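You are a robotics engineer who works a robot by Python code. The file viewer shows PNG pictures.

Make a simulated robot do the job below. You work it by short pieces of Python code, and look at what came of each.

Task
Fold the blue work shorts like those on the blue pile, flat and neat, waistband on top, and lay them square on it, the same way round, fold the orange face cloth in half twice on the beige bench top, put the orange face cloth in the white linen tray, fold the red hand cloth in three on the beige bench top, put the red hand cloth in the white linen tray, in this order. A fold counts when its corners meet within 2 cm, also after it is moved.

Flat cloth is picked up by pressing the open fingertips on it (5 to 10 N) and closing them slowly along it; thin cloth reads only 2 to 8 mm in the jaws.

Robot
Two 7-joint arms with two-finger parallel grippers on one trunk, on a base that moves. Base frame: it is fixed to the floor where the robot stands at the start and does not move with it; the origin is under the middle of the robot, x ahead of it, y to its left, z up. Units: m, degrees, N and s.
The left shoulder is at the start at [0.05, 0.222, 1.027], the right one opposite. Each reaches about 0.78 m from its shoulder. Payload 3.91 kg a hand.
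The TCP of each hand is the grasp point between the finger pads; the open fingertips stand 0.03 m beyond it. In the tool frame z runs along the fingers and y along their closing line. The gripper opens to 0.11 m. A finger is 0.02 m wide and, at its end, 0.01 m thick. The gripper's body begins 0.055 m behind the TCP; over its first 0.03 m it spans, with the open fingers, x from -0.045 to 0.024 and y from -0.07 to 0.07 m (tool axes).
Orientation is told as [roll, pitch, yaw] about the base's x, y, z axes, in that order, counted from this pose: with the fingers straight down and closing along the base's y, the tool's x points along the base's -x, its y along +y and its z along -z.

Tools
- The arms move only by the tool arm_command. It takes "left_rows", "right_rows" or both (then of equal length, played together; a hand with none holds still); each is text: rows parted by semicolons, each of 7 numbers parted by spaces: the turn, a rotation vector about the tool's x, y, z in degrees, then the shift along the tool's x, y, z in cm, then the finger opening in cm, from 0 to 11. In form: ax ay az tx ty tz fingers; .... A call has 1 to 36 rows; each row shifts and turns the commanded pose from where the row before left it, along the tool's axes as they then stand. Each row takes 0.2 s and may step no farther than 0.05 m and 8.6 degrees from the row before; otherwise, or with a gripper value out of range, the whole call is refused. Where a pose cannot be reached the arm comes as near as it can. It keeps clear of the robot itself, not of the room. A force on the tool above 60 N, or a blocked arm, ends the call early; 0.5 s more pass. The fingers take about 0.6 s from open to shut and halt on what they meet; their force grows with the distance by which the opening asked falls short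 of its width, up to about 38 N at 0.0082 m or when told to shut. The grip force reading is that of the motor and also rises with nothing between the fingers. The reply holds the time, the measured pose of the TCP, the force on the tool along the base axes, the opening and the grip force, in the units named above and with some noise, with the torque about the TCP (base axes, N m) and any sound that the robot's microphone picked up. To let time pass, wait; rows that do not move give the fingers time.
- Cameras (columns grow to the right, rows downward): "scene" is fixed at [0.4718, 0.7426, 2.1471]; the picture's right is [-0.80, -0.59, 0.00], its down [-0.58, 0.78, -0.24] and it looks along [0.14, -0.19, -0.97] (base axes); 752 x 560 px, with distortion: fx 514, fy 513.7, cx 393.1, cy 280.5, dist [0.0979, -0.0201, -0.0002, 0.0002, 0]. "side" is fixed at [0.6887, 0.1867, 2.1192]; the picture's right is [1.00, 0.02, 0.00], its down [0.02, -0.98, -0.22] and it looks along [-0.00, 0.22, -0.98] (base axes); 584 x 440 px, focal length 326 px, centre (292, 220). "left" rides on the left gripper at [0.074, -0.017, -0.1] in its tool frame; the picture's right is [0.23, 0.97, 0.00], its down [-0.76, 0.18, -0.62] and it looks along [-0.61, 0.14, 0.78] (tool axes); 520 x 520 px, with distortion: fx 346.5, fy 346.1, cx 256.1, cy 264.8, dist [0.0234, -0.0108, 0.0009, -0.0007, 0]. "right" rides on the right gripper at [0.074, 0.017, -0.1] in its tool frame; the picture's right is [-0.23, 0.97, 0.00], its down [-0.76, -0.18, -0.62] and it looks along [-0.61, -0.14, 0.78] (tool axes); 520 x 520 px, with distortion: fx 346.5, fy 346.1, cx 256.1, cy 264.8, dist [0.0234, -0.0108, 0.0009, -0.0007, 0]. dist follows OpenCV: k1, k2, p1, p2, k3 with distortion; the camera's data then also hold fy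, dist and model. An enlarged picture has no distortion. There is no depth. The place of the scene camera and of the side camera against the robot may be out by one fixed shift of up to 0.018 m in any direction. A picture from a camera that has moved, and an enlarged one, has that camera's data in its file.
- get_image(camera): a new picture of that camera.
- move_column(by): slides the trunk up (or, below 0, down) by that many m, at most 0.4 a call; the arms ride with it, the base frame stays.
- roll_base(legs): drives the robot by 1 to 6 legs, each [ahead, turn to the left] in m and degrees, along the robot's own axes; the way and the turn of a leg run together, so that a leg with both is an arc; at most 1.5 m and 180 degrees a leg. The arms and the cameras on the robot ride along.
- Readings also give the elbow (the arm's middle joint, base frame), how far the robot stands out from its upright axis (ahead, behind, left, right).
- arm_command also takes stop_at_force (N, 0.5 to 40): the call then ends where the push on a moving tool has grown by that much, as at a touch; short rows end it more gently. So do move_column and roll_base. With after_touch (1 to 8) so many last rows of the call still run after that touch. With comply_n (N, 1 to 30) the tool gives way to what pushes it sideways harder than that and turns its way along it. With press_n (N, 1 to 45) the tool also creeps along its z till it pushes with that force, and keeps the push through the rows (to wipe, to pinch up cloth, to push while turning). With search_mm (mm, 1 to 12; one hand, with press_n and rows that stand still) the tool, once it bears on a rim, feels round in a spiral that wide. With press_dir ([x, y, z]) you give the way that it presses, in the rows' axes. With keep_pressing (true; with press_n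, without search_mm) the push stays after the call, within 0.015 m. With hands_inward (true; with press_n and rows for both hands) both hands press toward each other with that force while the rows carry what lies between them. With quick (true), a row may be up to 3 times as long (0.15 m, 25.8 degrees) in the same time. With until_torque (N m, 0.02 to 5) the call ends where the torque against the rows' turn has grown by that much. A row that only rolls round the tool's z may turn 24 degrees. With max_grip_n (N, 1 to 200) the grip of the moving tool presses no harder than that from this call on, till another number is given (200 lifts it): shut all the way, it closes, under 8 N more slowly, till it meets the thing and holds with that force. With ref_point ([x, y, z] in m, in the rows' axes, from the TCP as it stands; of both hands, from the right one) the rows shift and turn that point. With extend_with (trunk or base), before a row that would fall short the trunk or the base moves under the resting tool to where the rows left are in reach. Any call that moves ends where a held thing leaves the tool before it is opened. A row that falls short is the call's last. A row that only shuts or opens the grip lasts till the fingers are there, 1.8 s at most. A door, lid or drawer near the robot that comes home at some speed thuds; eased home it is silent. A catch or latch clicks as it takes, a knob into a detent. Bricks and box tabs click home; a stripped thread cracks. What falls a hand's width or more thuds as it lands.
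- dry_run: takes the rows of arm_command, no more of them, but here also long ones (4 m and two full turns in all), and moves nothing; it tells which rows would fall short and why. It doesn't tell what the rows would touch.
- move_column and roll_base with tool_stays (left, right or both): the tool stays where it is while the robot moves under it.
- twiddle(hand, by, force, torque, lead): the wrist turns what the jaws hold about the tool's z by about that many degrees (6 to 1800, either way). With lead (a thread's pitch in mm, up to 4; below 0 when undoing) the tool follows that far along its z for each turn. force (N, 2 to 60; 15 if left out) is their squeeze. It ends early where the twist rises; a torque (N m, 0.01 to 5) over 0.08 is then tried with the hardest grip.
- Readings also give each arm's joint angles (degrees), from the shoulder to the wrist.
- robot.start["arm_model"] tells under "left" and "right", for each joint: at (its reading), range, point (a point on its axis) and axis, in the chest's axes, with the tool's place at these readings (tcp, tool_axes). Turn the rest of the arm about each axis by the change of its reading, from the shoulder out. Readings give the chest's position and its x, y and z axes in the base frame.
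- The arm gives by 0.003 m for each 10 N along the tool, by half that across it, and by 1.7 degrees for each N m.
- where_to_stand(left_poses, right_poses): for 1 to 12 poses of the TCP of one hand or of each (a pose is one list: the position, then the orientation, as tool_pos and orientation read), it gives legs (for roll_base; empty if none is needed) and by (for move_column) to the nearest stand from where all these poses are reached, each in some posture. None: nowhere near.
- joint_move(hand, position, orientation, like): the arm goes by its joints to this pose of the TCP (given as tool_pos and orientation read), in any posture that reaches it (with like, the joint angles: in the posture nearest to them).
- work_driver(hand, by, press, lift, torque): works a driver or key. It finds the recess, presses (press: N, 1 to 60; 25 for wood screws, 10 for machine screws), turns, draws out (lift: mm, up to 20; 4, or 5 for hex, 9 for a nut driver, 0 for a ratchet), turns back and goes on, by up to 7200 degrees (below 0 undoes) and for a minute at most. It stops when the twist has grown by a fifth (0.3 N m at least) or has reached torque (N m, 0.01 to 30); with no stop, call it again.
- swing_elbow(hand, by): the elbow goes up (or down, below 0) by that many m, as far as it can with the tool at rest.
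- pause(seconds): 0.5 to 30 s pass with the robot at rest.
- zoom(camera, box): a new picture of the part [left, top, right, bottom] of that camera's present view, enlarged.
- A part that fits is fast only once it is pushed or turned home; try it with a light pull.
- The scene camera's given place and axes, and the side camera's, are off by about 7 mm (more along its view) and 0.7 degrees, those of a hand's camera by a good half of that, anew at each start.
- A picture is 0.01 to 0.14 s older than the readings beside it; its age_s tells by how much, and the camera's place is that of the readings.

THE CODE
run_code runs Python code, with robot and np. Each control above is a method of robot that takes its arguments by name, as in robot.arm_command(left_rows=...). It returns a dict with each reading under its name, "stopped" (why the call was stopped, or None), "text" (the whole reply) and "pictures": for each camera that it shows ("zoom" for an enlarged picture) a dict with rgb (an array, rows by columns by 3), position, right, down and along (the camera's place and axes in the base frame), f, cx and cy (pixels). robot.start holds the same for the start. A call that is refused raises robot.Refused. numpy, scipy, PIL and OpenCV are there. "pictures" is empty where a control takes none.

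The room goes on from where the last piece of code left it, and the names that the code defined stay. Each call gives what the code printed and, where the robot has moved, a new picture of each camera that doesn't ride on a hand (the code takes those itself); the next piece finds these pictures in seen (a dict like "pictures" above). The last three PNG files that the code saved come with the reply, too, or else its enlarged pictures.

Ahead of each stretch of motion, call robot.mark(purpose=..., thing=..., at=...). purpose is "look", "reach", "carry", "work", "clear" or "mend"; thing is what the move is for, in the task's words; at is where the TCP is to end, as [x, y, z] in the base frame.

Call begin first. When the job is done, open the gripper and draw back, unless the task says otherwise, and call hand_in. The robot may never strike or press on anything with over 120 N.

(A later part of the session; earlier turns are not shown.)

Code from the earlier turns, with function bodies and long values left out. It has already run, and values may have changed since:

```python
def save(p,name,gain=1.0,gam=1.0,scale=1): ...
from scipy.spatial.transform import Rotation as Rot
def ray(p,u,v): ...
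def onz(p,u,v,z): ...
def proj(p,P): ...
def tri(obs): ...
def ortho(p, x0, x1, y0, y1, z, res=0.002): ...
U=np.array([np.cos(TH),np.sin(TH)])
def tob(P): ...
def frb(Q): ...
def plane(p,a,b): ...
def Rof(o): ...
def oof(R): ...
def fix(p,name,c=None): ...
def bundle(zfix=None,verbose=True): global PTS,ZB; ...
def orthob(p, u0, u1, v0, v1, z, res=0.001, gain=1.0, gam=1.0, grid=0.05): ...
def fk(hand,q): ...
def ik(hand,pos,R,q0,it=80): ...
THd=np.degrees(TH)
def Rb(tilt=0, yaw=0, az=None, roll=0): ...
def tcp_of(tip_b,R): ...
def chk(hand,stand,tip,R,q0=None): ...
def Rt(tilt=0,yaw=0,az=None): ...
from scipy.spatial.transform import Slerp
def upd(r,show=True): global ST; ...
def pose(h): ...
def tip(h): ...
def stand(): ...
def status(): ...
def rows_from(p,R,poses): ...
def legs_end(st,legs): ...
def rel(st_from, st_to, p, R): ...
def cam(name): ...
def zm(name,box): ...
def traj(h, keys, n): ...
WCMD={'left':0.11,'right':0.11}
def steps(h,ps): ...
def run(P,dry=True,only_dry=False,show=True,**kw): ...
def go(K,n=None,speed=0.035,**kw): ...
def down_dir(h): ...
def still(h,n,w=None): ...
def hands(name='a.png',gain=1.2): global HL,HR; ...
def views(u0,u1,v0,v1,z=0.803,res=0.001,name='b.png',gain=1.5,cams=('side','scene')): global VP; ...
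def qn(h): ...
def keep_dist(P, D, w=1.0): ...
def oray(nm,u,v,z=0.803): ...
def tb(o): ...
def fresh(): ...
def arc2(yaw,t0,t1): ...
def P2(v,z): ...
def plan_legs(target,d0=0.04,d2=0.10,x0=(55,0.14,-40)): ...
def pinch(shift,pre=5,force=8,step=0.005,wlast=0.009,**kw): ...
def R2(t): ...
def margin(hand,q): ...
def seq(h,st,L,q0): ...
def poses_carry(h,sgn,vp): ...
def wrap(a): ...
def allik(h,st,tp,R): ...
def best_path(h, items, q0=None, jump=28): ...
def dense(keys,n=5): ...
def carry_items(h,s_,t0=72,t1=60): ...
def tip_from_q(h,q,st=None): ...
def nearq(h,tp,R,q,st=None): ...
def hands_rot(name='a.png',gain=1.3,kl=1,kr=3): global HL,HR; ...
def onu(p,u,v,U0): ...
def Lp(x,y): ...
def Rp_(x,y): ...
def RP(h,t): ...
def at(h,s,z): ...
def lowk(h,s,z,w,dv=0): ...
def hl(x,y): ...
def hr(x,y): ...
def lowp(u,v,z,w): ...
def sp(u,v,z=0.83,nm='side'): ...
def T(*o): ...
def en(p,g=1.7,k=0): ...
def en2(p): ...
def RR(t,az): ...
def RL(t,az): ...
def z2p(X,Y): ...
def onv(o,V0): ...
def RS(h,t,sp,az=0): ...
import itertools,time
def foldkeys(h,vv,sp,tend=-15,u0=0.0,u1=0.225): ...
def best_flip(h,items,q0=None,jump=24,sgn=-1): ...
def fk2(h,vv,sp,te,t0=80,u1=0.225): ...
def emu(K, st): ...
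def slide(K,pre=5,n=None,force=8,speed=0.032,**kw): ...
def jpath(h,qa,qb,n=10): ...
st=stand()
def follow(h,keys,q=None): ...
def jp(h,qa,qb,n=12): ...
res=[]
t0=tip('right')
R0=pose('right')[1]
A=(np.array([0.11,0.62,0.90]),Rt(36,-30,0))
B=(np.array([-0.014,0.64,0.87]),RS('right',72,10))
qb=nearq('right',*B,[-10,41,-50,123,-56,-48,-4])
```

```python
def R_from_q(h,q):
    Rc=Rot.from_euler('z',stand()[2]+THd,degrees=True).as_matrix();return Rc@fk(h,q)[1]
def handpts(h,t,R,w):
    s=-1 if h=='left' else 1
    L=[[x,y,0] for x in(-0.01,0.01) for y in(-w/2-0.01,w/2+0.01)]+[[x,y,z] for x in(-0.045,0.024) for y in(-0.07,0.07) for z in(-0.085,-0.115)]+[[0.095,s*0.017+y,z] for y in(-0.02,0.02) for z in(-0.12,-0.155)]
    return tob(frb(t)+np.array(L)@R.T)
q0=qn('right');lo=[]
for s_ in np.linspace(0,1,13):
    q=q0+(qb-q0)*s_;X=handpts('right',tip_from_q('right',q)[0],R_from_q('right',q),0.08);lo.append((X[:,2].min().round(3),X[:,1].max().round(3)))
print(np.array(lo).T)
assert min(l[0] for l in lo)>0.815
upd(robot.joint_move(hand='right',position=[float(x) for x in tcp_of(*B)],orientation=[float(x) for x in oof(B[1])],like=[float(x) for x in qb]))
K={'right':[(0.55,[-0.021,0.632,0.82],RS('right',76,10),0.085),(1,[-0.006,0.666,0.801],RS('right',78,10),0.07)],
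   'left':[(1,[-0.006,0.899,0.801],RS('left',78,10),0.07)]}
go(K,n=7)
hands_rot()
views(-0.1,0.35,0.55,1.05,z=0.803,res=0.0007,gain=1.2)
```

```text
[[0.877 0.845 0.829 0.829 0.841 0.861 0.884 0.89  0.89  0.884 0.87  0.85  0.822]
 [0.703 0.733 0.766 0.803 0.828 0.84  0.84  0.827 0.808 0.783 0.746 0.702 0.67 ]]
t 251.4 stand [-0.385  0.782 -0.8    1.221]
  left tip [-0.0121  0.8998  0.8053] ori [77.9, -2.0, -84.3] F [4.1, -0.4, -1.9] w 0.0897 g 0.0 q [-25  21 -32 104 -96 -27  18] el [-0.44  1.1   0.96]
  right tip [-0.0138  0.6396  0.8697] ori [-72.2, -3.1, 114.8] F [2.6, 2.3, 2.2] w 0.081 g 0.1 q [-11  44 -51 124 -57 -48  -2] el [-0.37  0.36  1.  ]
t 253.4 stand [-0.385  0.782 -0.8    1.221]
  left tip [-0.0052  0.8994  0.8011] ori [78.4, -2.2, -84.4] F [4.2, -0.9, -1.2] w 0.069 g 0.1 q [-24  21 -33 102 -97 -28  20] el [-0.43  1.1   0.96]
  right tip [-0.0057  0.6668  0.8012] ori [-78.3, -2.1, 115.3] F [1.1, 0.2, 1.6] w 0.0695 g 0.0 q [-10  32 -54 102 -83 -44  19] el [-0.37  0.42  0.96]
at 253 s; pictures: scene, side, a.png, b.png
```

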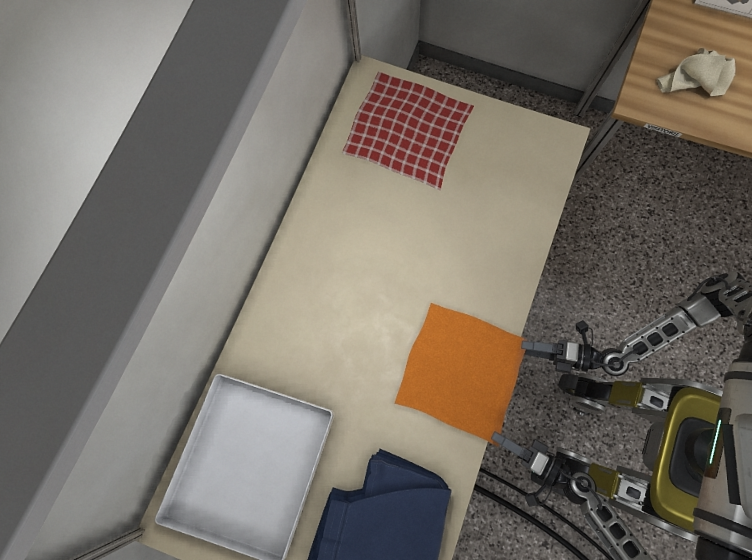

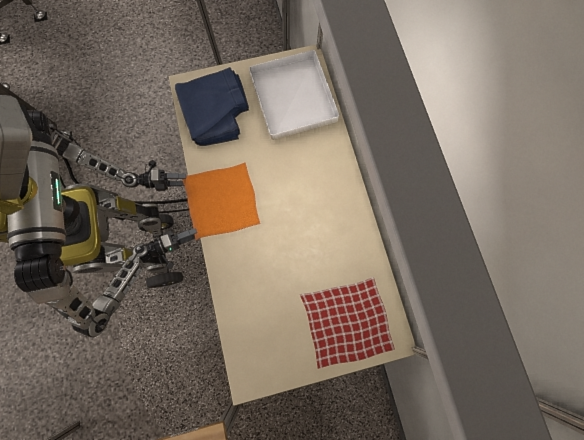

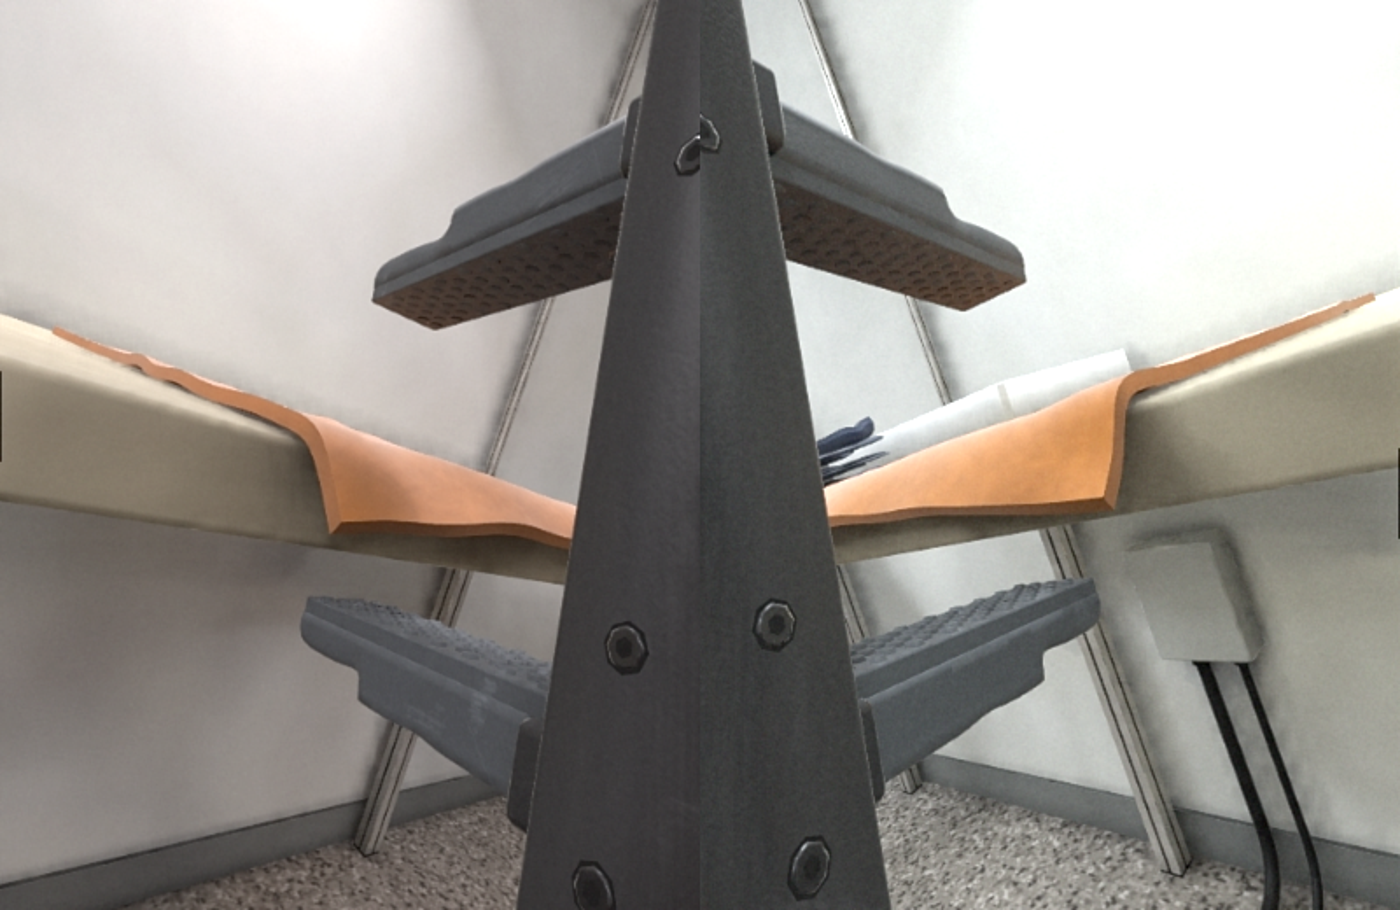

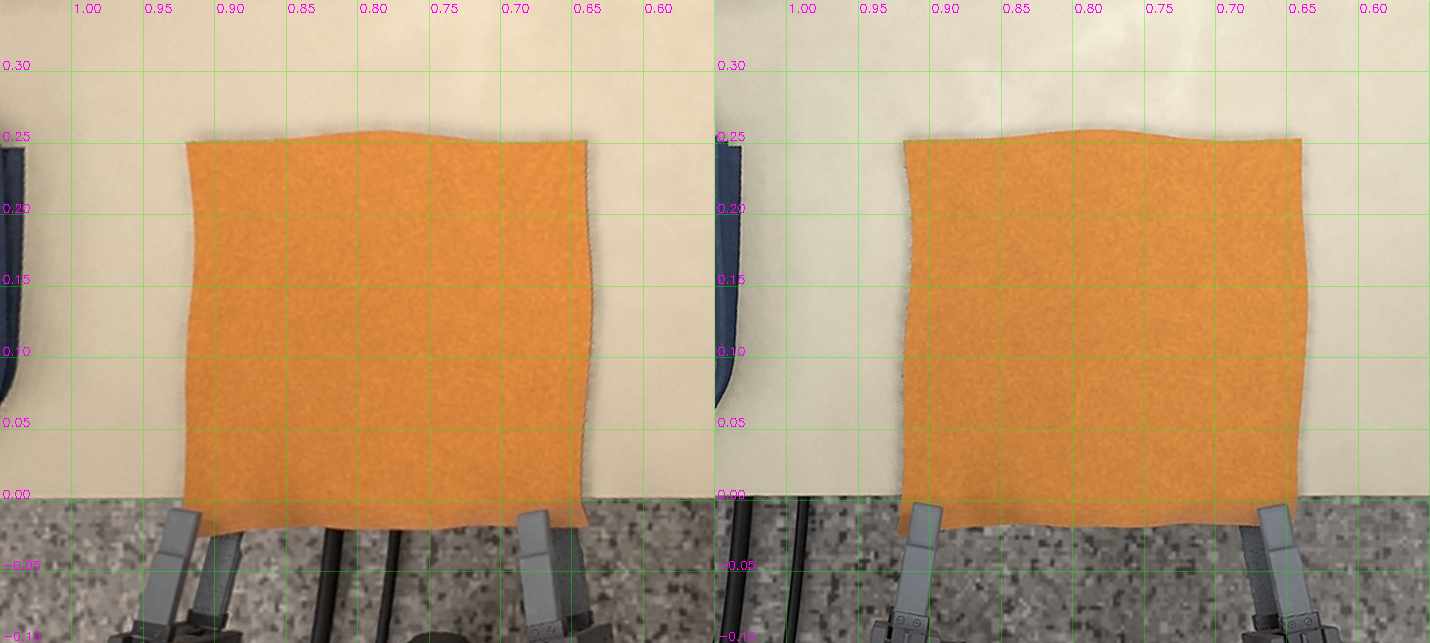

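```python
def scoop(V,path,t=78,sp=10):
    # path: (u, z of the lower pad's tip, opening); then shut
    yu=np.array([np.cos(np.radians(t)),0,np.sin(np.radians(t))]);P={}
    for h,v in V.items():
        R=RS(h,t,sp) if not callable(sp) else sp(h);P[h]=[(tcp_of(np.array([u,v,z])+yu*w/2,R),R,w) for u,z,w in path]
        P[h]+=[(P[h][-1][0],R,0.0)]*3
    return run(P)
robot.mark(purpose='reach',thing='orange face cloth',at=[float(x) for x in tcp_of([-0.007,0.667,0.806],RS('right',78,10))])
scoop({'left':0.899,'right':0.667},[(-0.006,0.771,0.062),(-0.004,0.778,0.052),(-0.004,0.786,0.04),(-0.006,0.794,0.028),(-0.008,0.800,0.016),(-0.008,0.801,0.010)])
hands_rot()
```

```text
t 255.9 stand [-0.385  0.782 -0.8    1.221]
  left tip [-0.0072  0.8992  0.8056] ori [78.3, -2.0, -84.4] F [6.3, -1.1, -0.6] w 0.003 g 38.5 q [-24  21 -32 104 -96 -27  18] el [-0.43  1.1   0.96]
  right tip [-0.0074  0.6665  0.8059] ori [-78.2, -2.1, 115.3] F [2.4, -2.2, 0.2] w 0.0028 g 37.3 q [-10  33 -53 103 -82 -44  18] el [-0.37  0.41  0.96]
at 256 s; pictures: scene, side, a.png
```

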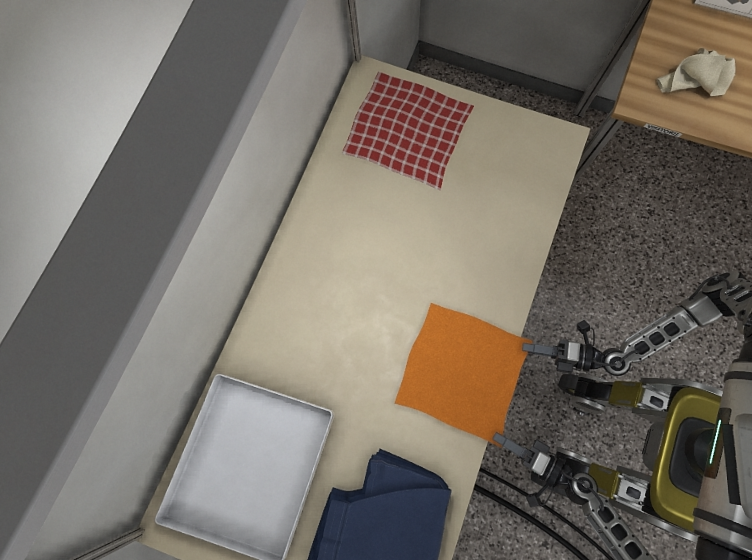

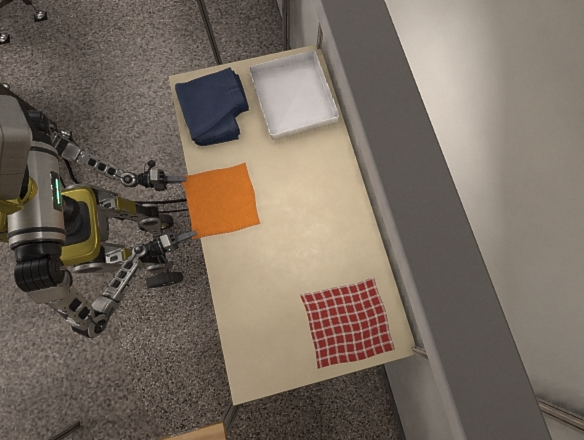

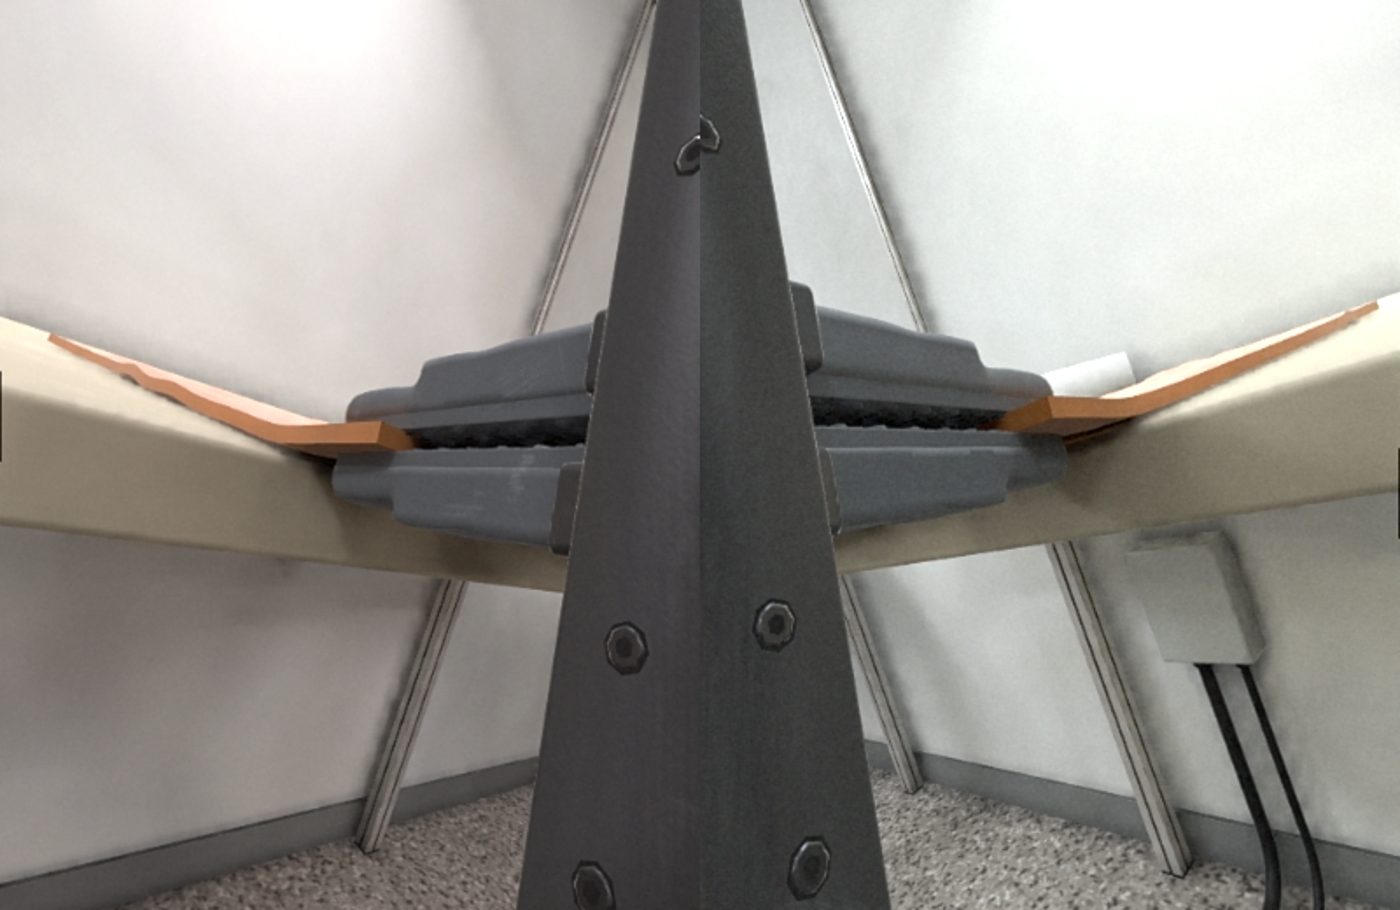

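```python
def two(keys,V,sp=10,w=0.0,dv=0.0):
    return {h:[(k[0],[k[1],V[h]+dv*k[0],k[2]],RS(h,k[3],sp),k[4] if len(k)>4 else w) for k in keys] for h in V}
V={'left':0.899,'right':0.667}
robot.mark(purpose='work',thing='orange face cloth',at=[float(x) for x in tcp_of([0.222,0.663,0.83],RS('right',4,10))])
go(two([(0.16,0.010,0.84,66),(0.38,0.053,0.886,42),(0.6,0.11,0.908,19),(0.8,0.168,0.888,7),(1,0.208,0.842,4)],V,dv=-0.0035),n=18)
hands()
views(-0.05,0.35,0.55,1.05,z=0.803,res=0.0007,gain=1.2)
```

```text
Traceback (most recent call last):
  File "code107", line 4, in <module>
    robot.mark(purpose='work',thing='orange face cloth',at=[float(x) for x in tcp_of([0.222,0.663,0.83],RS('right',4,10))])
                                                                              ~~~~~~^^^^^^^^^^^^^^^^^^^^^^^^^^^^^^^^^^^^^
  File "code8", line 26, in tcp_of
    def tcp_of(tip_b,R): return frb(tip_b)-R[:,2]*0.03
                                ~~~^^^^^^^
  File "code6", line 14, in frb
    Q=np.array(Q,float);return np.concatenate([B0+Q[...,:1]*U+Q[...,1:2]*V,Q[...,2:]],-1)
                                                              ~~~~~~~~~~^~
TypeError: unsupported operand type(s) for *: 'float' and 'dict'
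at 256 s; pictures: none, as the robot has not moved
```

```python
V=np.array([-U[1],U[0]]);print(U,V,tip('left'),tip('right'))
GV={'left':0.899,'right':0.667}
robot.mark(purpose='work',thing='orange face cloth',at=[float(x) for x in tcp_of([0.222,0.663,0.83],RS('right',4,10))])
go(two([(0.16,0.010,0.84,66),(0.38,0.053,0.886,42),(0.6,0.11,0.908,19),(0.8,0.168,0.888,7),(1,0.208,0.842,4)],GV,dv=-0.0035),n=18)
hands()
views(-0.05,0.35,0.55,1.05,z=0.803,res=0.0007,gain=1.2)
```

```text
[0.9641 0.2656] [-0.2656  0.9641] [-0.0072  0.8992  0.8056] [-0.0074  0.6665  0.8059]
t 260.0 stand [-0.386  0.782 -0.8    1.221]
  left tip [0.208  0.8946 0.8415] ori [4.2, -9.8, -75.4] F [0.7, -0.5, -1.2] w 0.0028 g 38.1 q [ 54   6 -32  46  36 -86 -71] el [-0.08  1.02  1.06]
  right tip [0.209  0.6629 0.8419] ori [-4.2, -10.1, 106.1] F [0.0, -0.8, -0.1] w 0.0028 g 38.1 q [ 58   7 -44  43  47 -82 -70] el [-0.08  0.53  1.08]
at 261 s; pictures: scene, side, a.png, b.png
```

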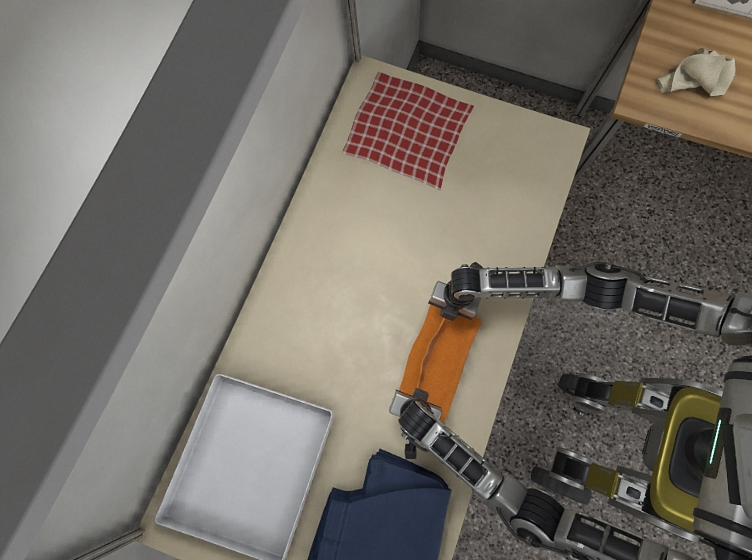

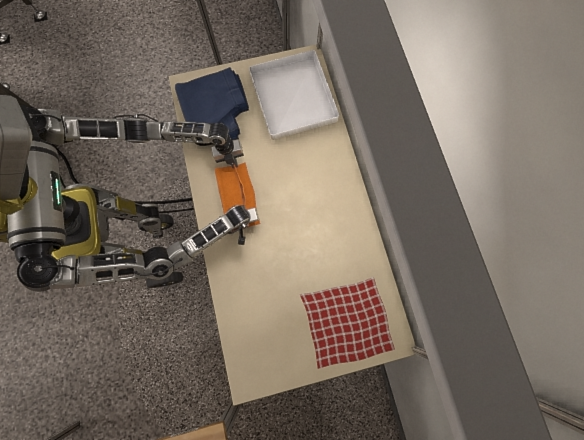

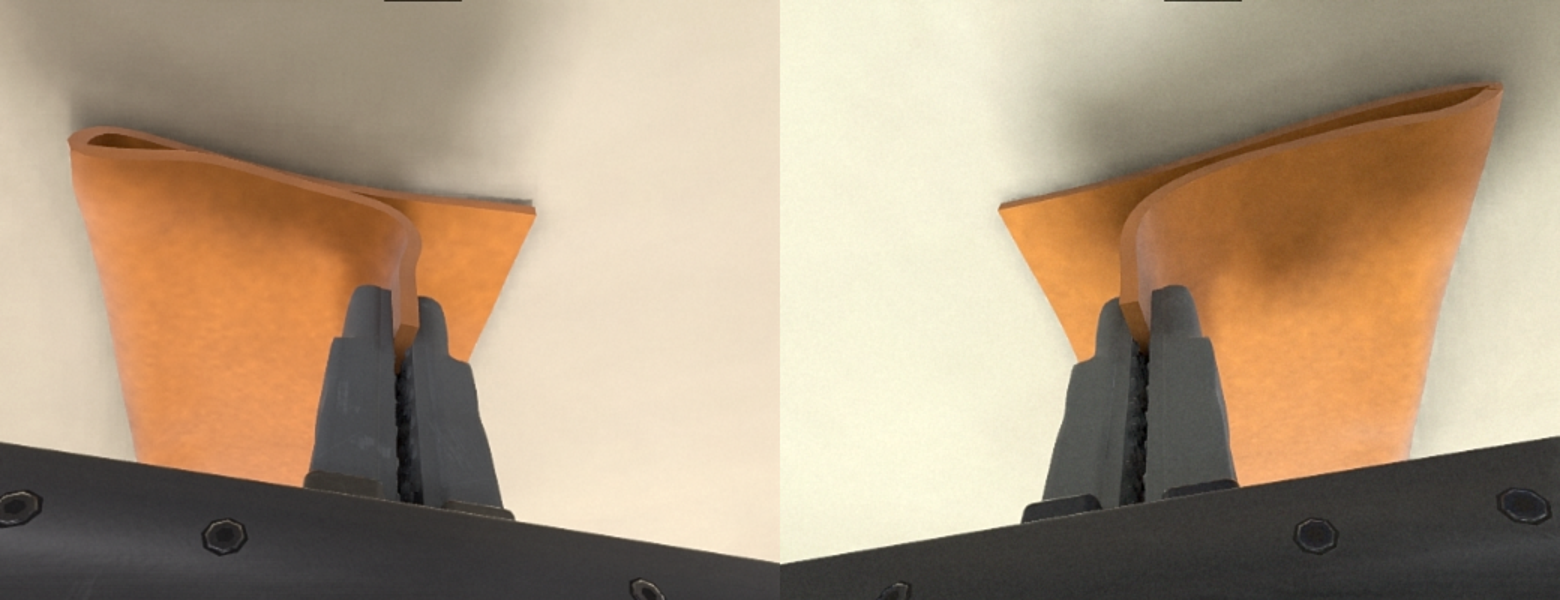

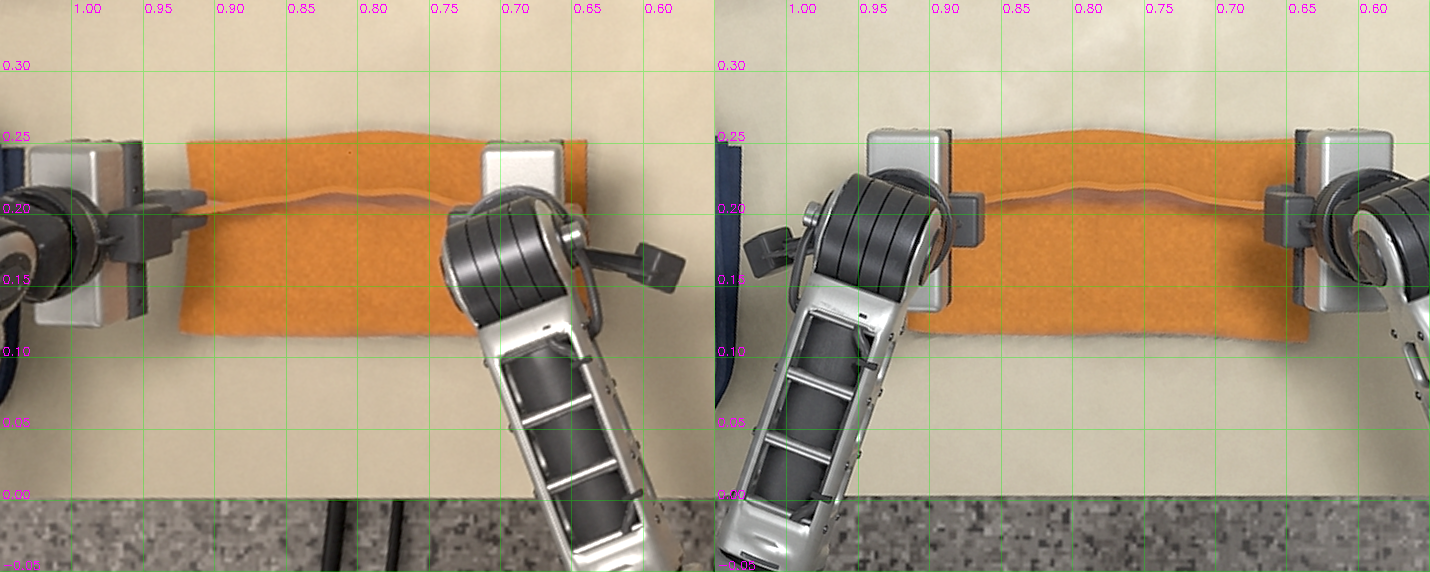

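```python
GV={'left':0.895,'right':0.6635}
go(two([(0.3,0.219,0.829,7,0.0),(0.5,0.225,0.822,9,0.0),(0.75,0.229,0.826,10,0.05),(1,0.226,0.842,9,0.08)],GV),n=8)
hands()
views(-0.05,0.35,0.55,1.05,z=0.806,res=0.0007,gain=1.2)
```

```text
t 262.7 stand [-0.385  0.782 -0.8    1.221]
  left tip [0.2258 0.8953 0.8418] ori [9.2, -10.1, -76.4] F [2.0, 0.2, -0.9] w 0.08 g 0.0 q [ 53   6 -32  46  35 -82 -72] el [-0.08  1.02  1.06]
  right tip [0.2251 0.663  0.8425] ori [-9.0, -9.6, 107.0] F [0.0, -0.8, -1.0] w 0.0803 g 0.0 q [ 58   7 -44  43  45 -78 -70] el [-0.08  0.53  1.07]
at 263 s; pictures: scene, side, a.png, b.png
```

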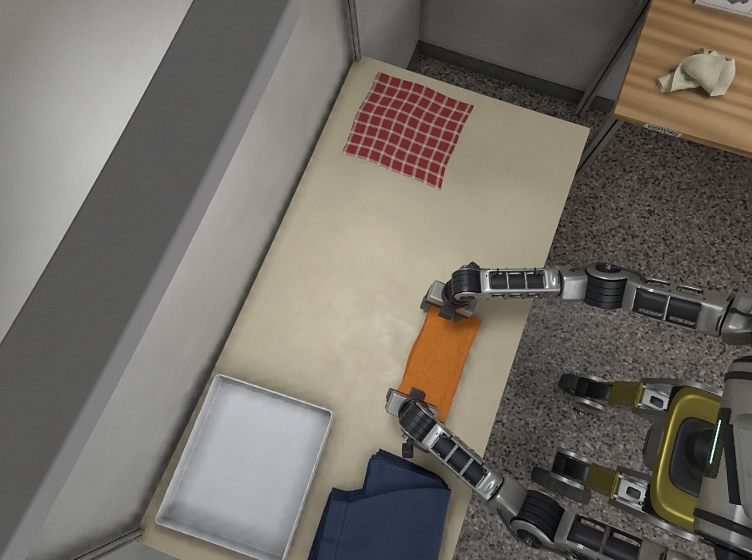

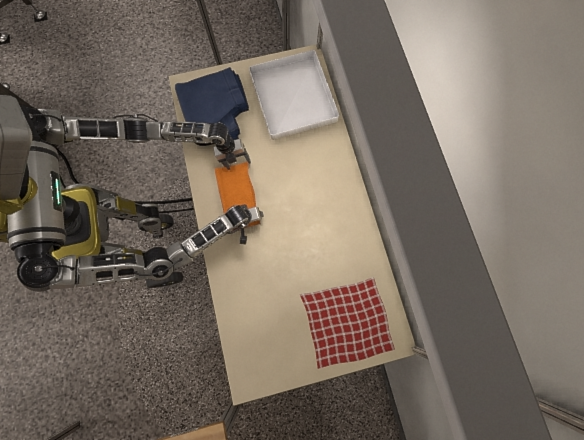

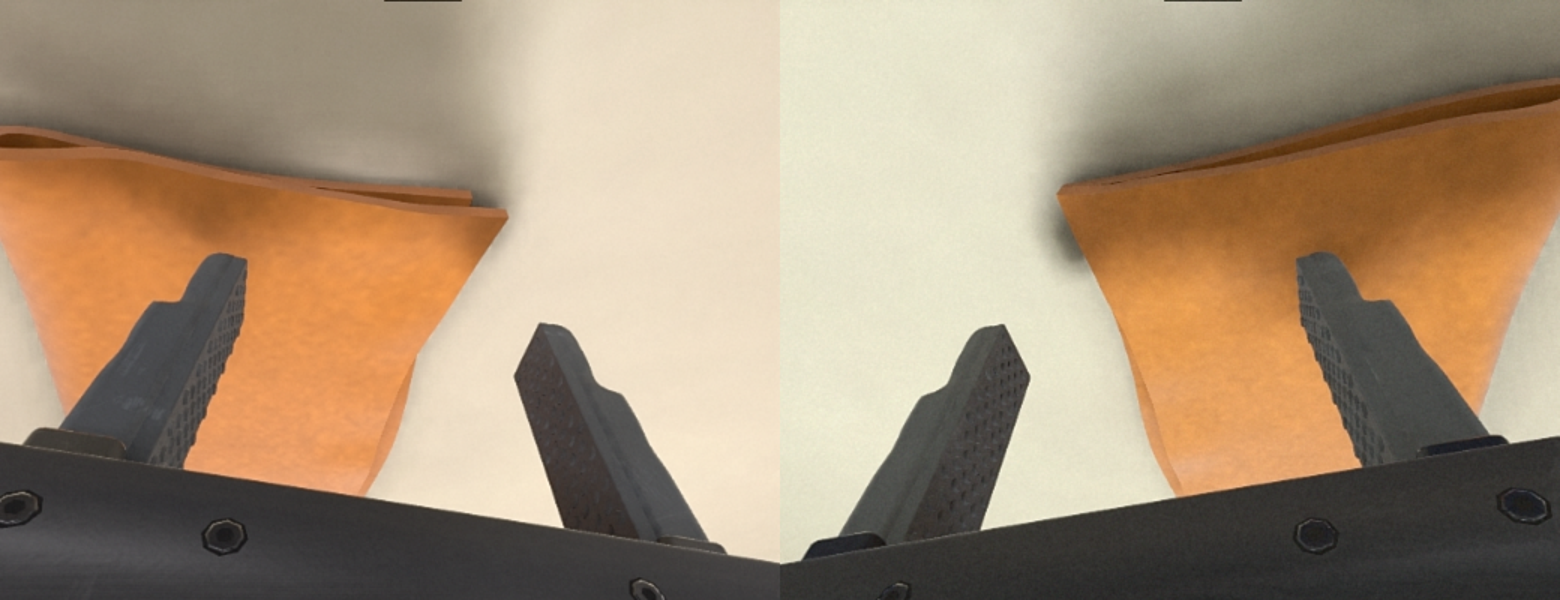

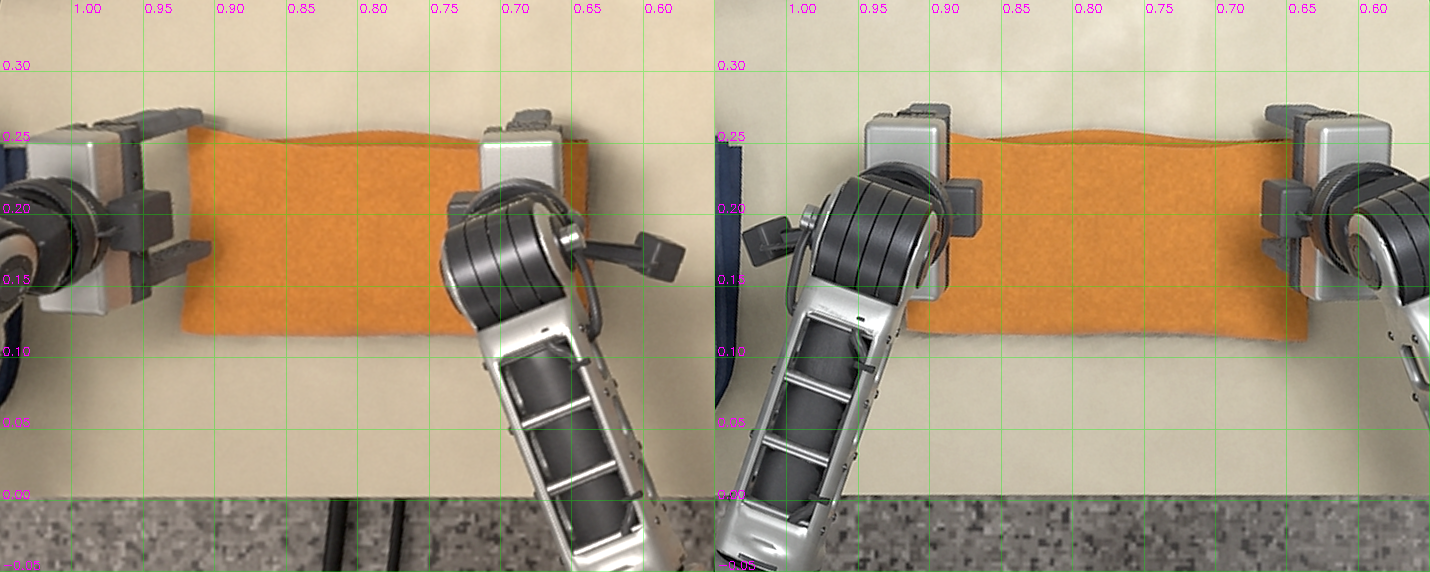

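```python
c0=np.array([0.183,0.779]);off=np.array([-0.003,-0.079])
K={'right':[(0.4,[0.19,0.69,0.835],RS('right',3,10),0.08),(0.7,[0.18,0.70,0.819],RS('right',0,10),0.078),(1,[0.18,0.70,0.817],RS('right',0,10),0.078)],
   'left':[(0.3,[0.15,0.90,0.885],RS('left',30,10),0.08),(0.65,[0.01,0.90,0.88],RS('left',66,11),0.08),(0.82,[-0.012,0.895,0.84],RS('left',75,12),0.075),(1,[-0.012,0.89,0.801],RS('left',78,14),0.07)]}
robot.mark(purpose='reach',thing='orange face cloth',at=[float(x) for x in tcp_of([0.18,0.70,0.81],RS('right',0,10))])
go(K,n=16)
def turnkeys(h,c0,c1,ang,n=6,lag=1.6):
    t0=tip(h);R0=pose(h)[1];o=t0[:2]-c0;ks=[]
    for i in range(1,n+1):
        s=i/n;a=ang*min(1,s*1.12);Rz=Rot.from_euler('z',a,degrees=True).as_matrix()
        ks.append((s,np.r_[c0+(c1-c0)*s**lag+Rz[:2,:2]@o,t0[2]],Rz@R0,WCMD[h]))
    return ks
ks=turnkeys('right',c0,np.array([0.113,0.78]),-90);print([k[1].round(3) for k in ks])
run({'right':still('right',5)+traj('right',ks,18)},only_dry=True)
```

```text
t 266.6 stand [-0.386  0.782 -0.8    1.221]
  left tip [-0.0122  0.8894  0.8019] ori [78.3, -2.9, -87.9] F [3.1, -0.6, -0.2] w 0.0711 g 0.1 q [ -25   20  -31  103 -102  -22   24] el [-0.44  1.1   0.96]
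  right tip [0.1802 0.7009 0.8167] ori [-0.1, -10.2, 105.4] F [0.8, 0.5, 1.0] w 0.0773 g 0.0 q [ 55   3 -45  42  46 -83 -66] el [-0.09  0.55  1.06]
[array([0.154, 0.705, 0.817]), array([0.125, 0.716, 0.817]), array([0.098, 0.732, 0.817]), array([0.073, 0.752, 0.817]), array([0.053, 0.774, 0.817]), array([0.035, 0.783, 0.817])]
DRY: every row is in reach {'right': array([0.014, 7.176])}
at 267 s; pictures: scene, side
```

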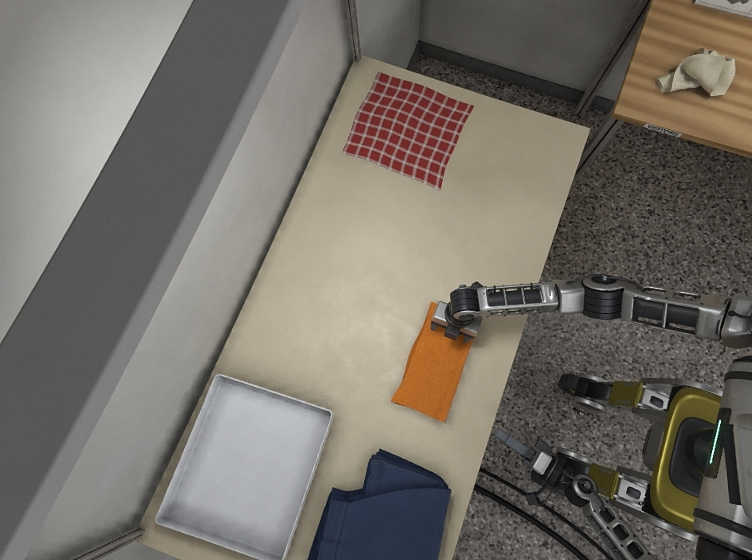

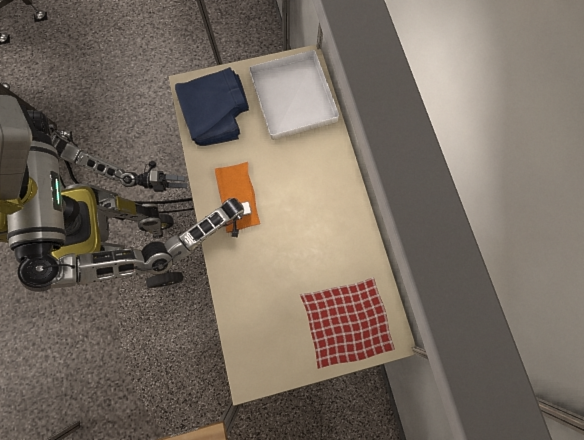

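```python
robot.mark(purpose='work',thing='orange face cloth',at=[float(x) for x in tcp_of(ks[-1][1],ks[-1][2])])
slide({'right':ks},pre=5,n=19)
hands()
views(-0.1,0.35,0.55,1.05,z=0.806,res=0.0007,gain=1.2)
```

```text
t 271.7 stand [-0.386  0.782 -0.8    1.221]
  left tip [-0.0123  0.8894  0.8021] ori [78.2, -2.9, -87.9] F [3.2, -0.6, -0.4] w 0.0711 g 0.1 q [ -26   20  -31  103 -102  -22   24] el [-0.44  1.1   0.96]
  right tip [0.0378 0.7824 0.8076] ori [-0.1, -10.5, 15.4] F [3.2, 1.3, 7.8] w 0.077 g 0.2 q [  23   -4  -42   88    6 -100   42] el [-0.21  0.59  0.96]
at 272 s; pictures: scene, side, a.png, b.png
```

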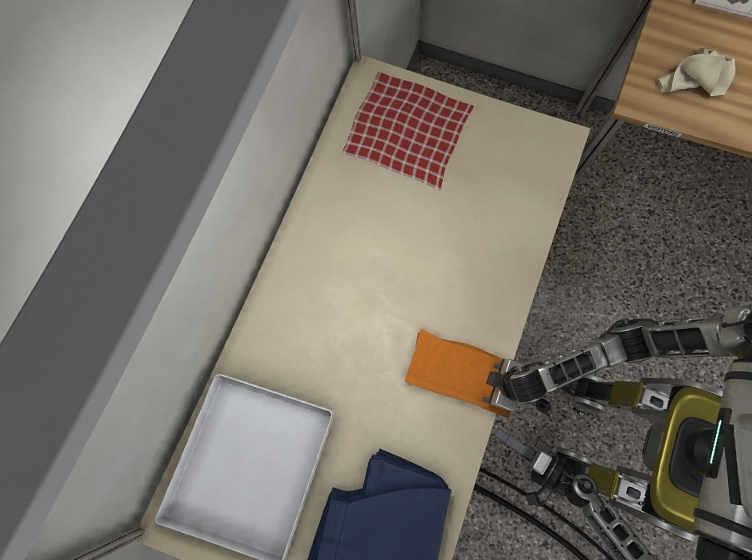

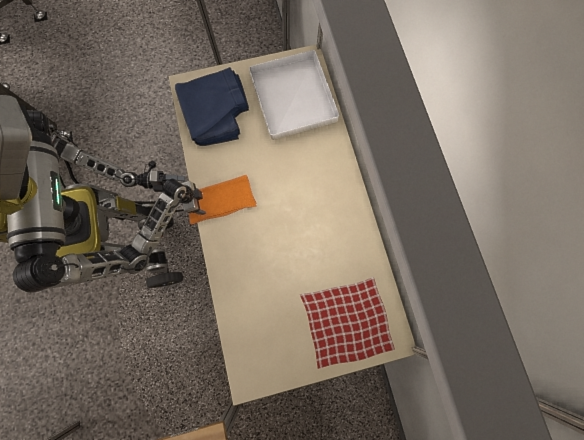

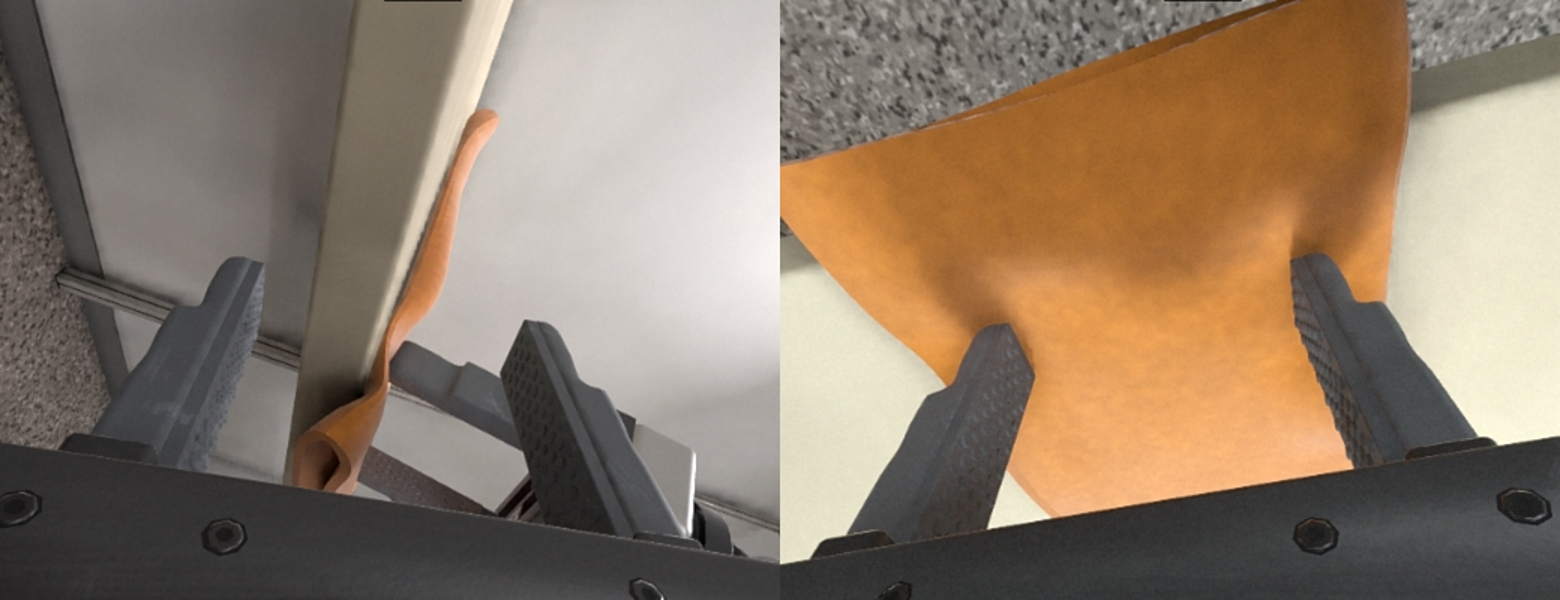

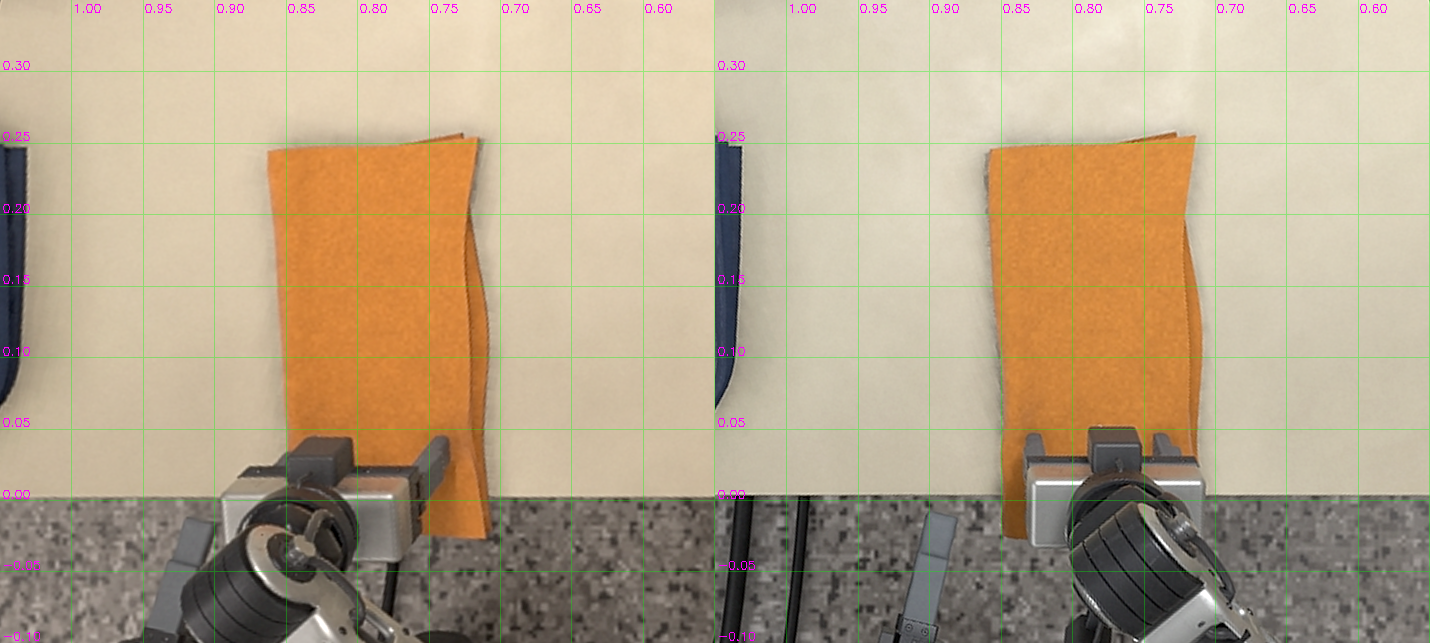

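```python
t0=tip('right');R0=pose('right')[1];R1=RS('right',78,14);sl=Slerp([0,1],Rot.from_matrix([R0,R1]));rm=lambda s:sl(s).as_matrix()
K={'right':[(0.12,t0+[0,0,0.028],R0,0.078),(0.4,[0.03,0.73,0.875],rm(0.4),0.075),(0.65,[-0.005,0.675,0.865],rm(0.78),0.07),(0.83,[-0.014,0.676,0.815],rm(0.97),0.07),(1,[-0.006,0.732,0.801],R1,0.07)],
   'left':[(0.7,tip('left'),pose('left')[1],0.07),(1,[-0.006,0.828,0.801],RS('left',78,14),0.07)]}
for n in range(18,37):
    P={h:traj(h,k,n) for h,k in K.items()};m=np.max([steps(h,P[h]) for h in P],axis=0)
    if m[0]<0.035 and m[1]<8.4: break
print(n,m)
for p,R,w in P['right'][2::2]:
    X=handpts('right',tob(p+0.03*R[:,2]),R,w)[:4];i=X[:,2].argmin();print(X[i].round(3),end=' ')
robot.mark(purpose='reach',thing='orange face cloth',at=[float(x) for x in tcp_of([-0.006,0.732,0.801],R1)])
run(P)
hands_rot()
views(-0.1,0.35,0.55,1.05,z=0.806,res=0.0007,gain=1.2)
```

```text
27 [0.0181 8.3321]
[0.028 0.831 0.823] [0.027 0.831 0.835] [0.02  0.819 0.843] [0.013 0.796 0.849] [0.006 0.767 0.849] [-0.004  0.733  0.841] [-0.018  0.697  0.831] [-0.024  0.678  0.821] [-0.025  0.672  0.793] [-0.023  0.668  0.77 ] [-0.021  0.68   0.762] [-0.017  0.702  0.758] [-0.013  0.722  0.756] t 278.3 stand [-0.386  0.782 -0.8    1.221]
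  left tip [-0.0062  0.8273  0.801 ] ori [78.2, -2.7, -88.3] F [2.3, -0.3, -2.4] w 0.0711 g 0.1 q [ -6  25 -59  99 -82 -45  14] el [-0.35  1.12  0.94]
  right tip [-0.0088  0.7325  0.7973] ori [-78.0, -2.8, 119.2] F [1.4, -2.8, 2.7] w 0.0713 g 0.1 q [ 25  30 -99  98 -63 -71  25] el [-0.23  0.42  0.98]
at 278 s; pictures: scene, side, a.png, b.png
```

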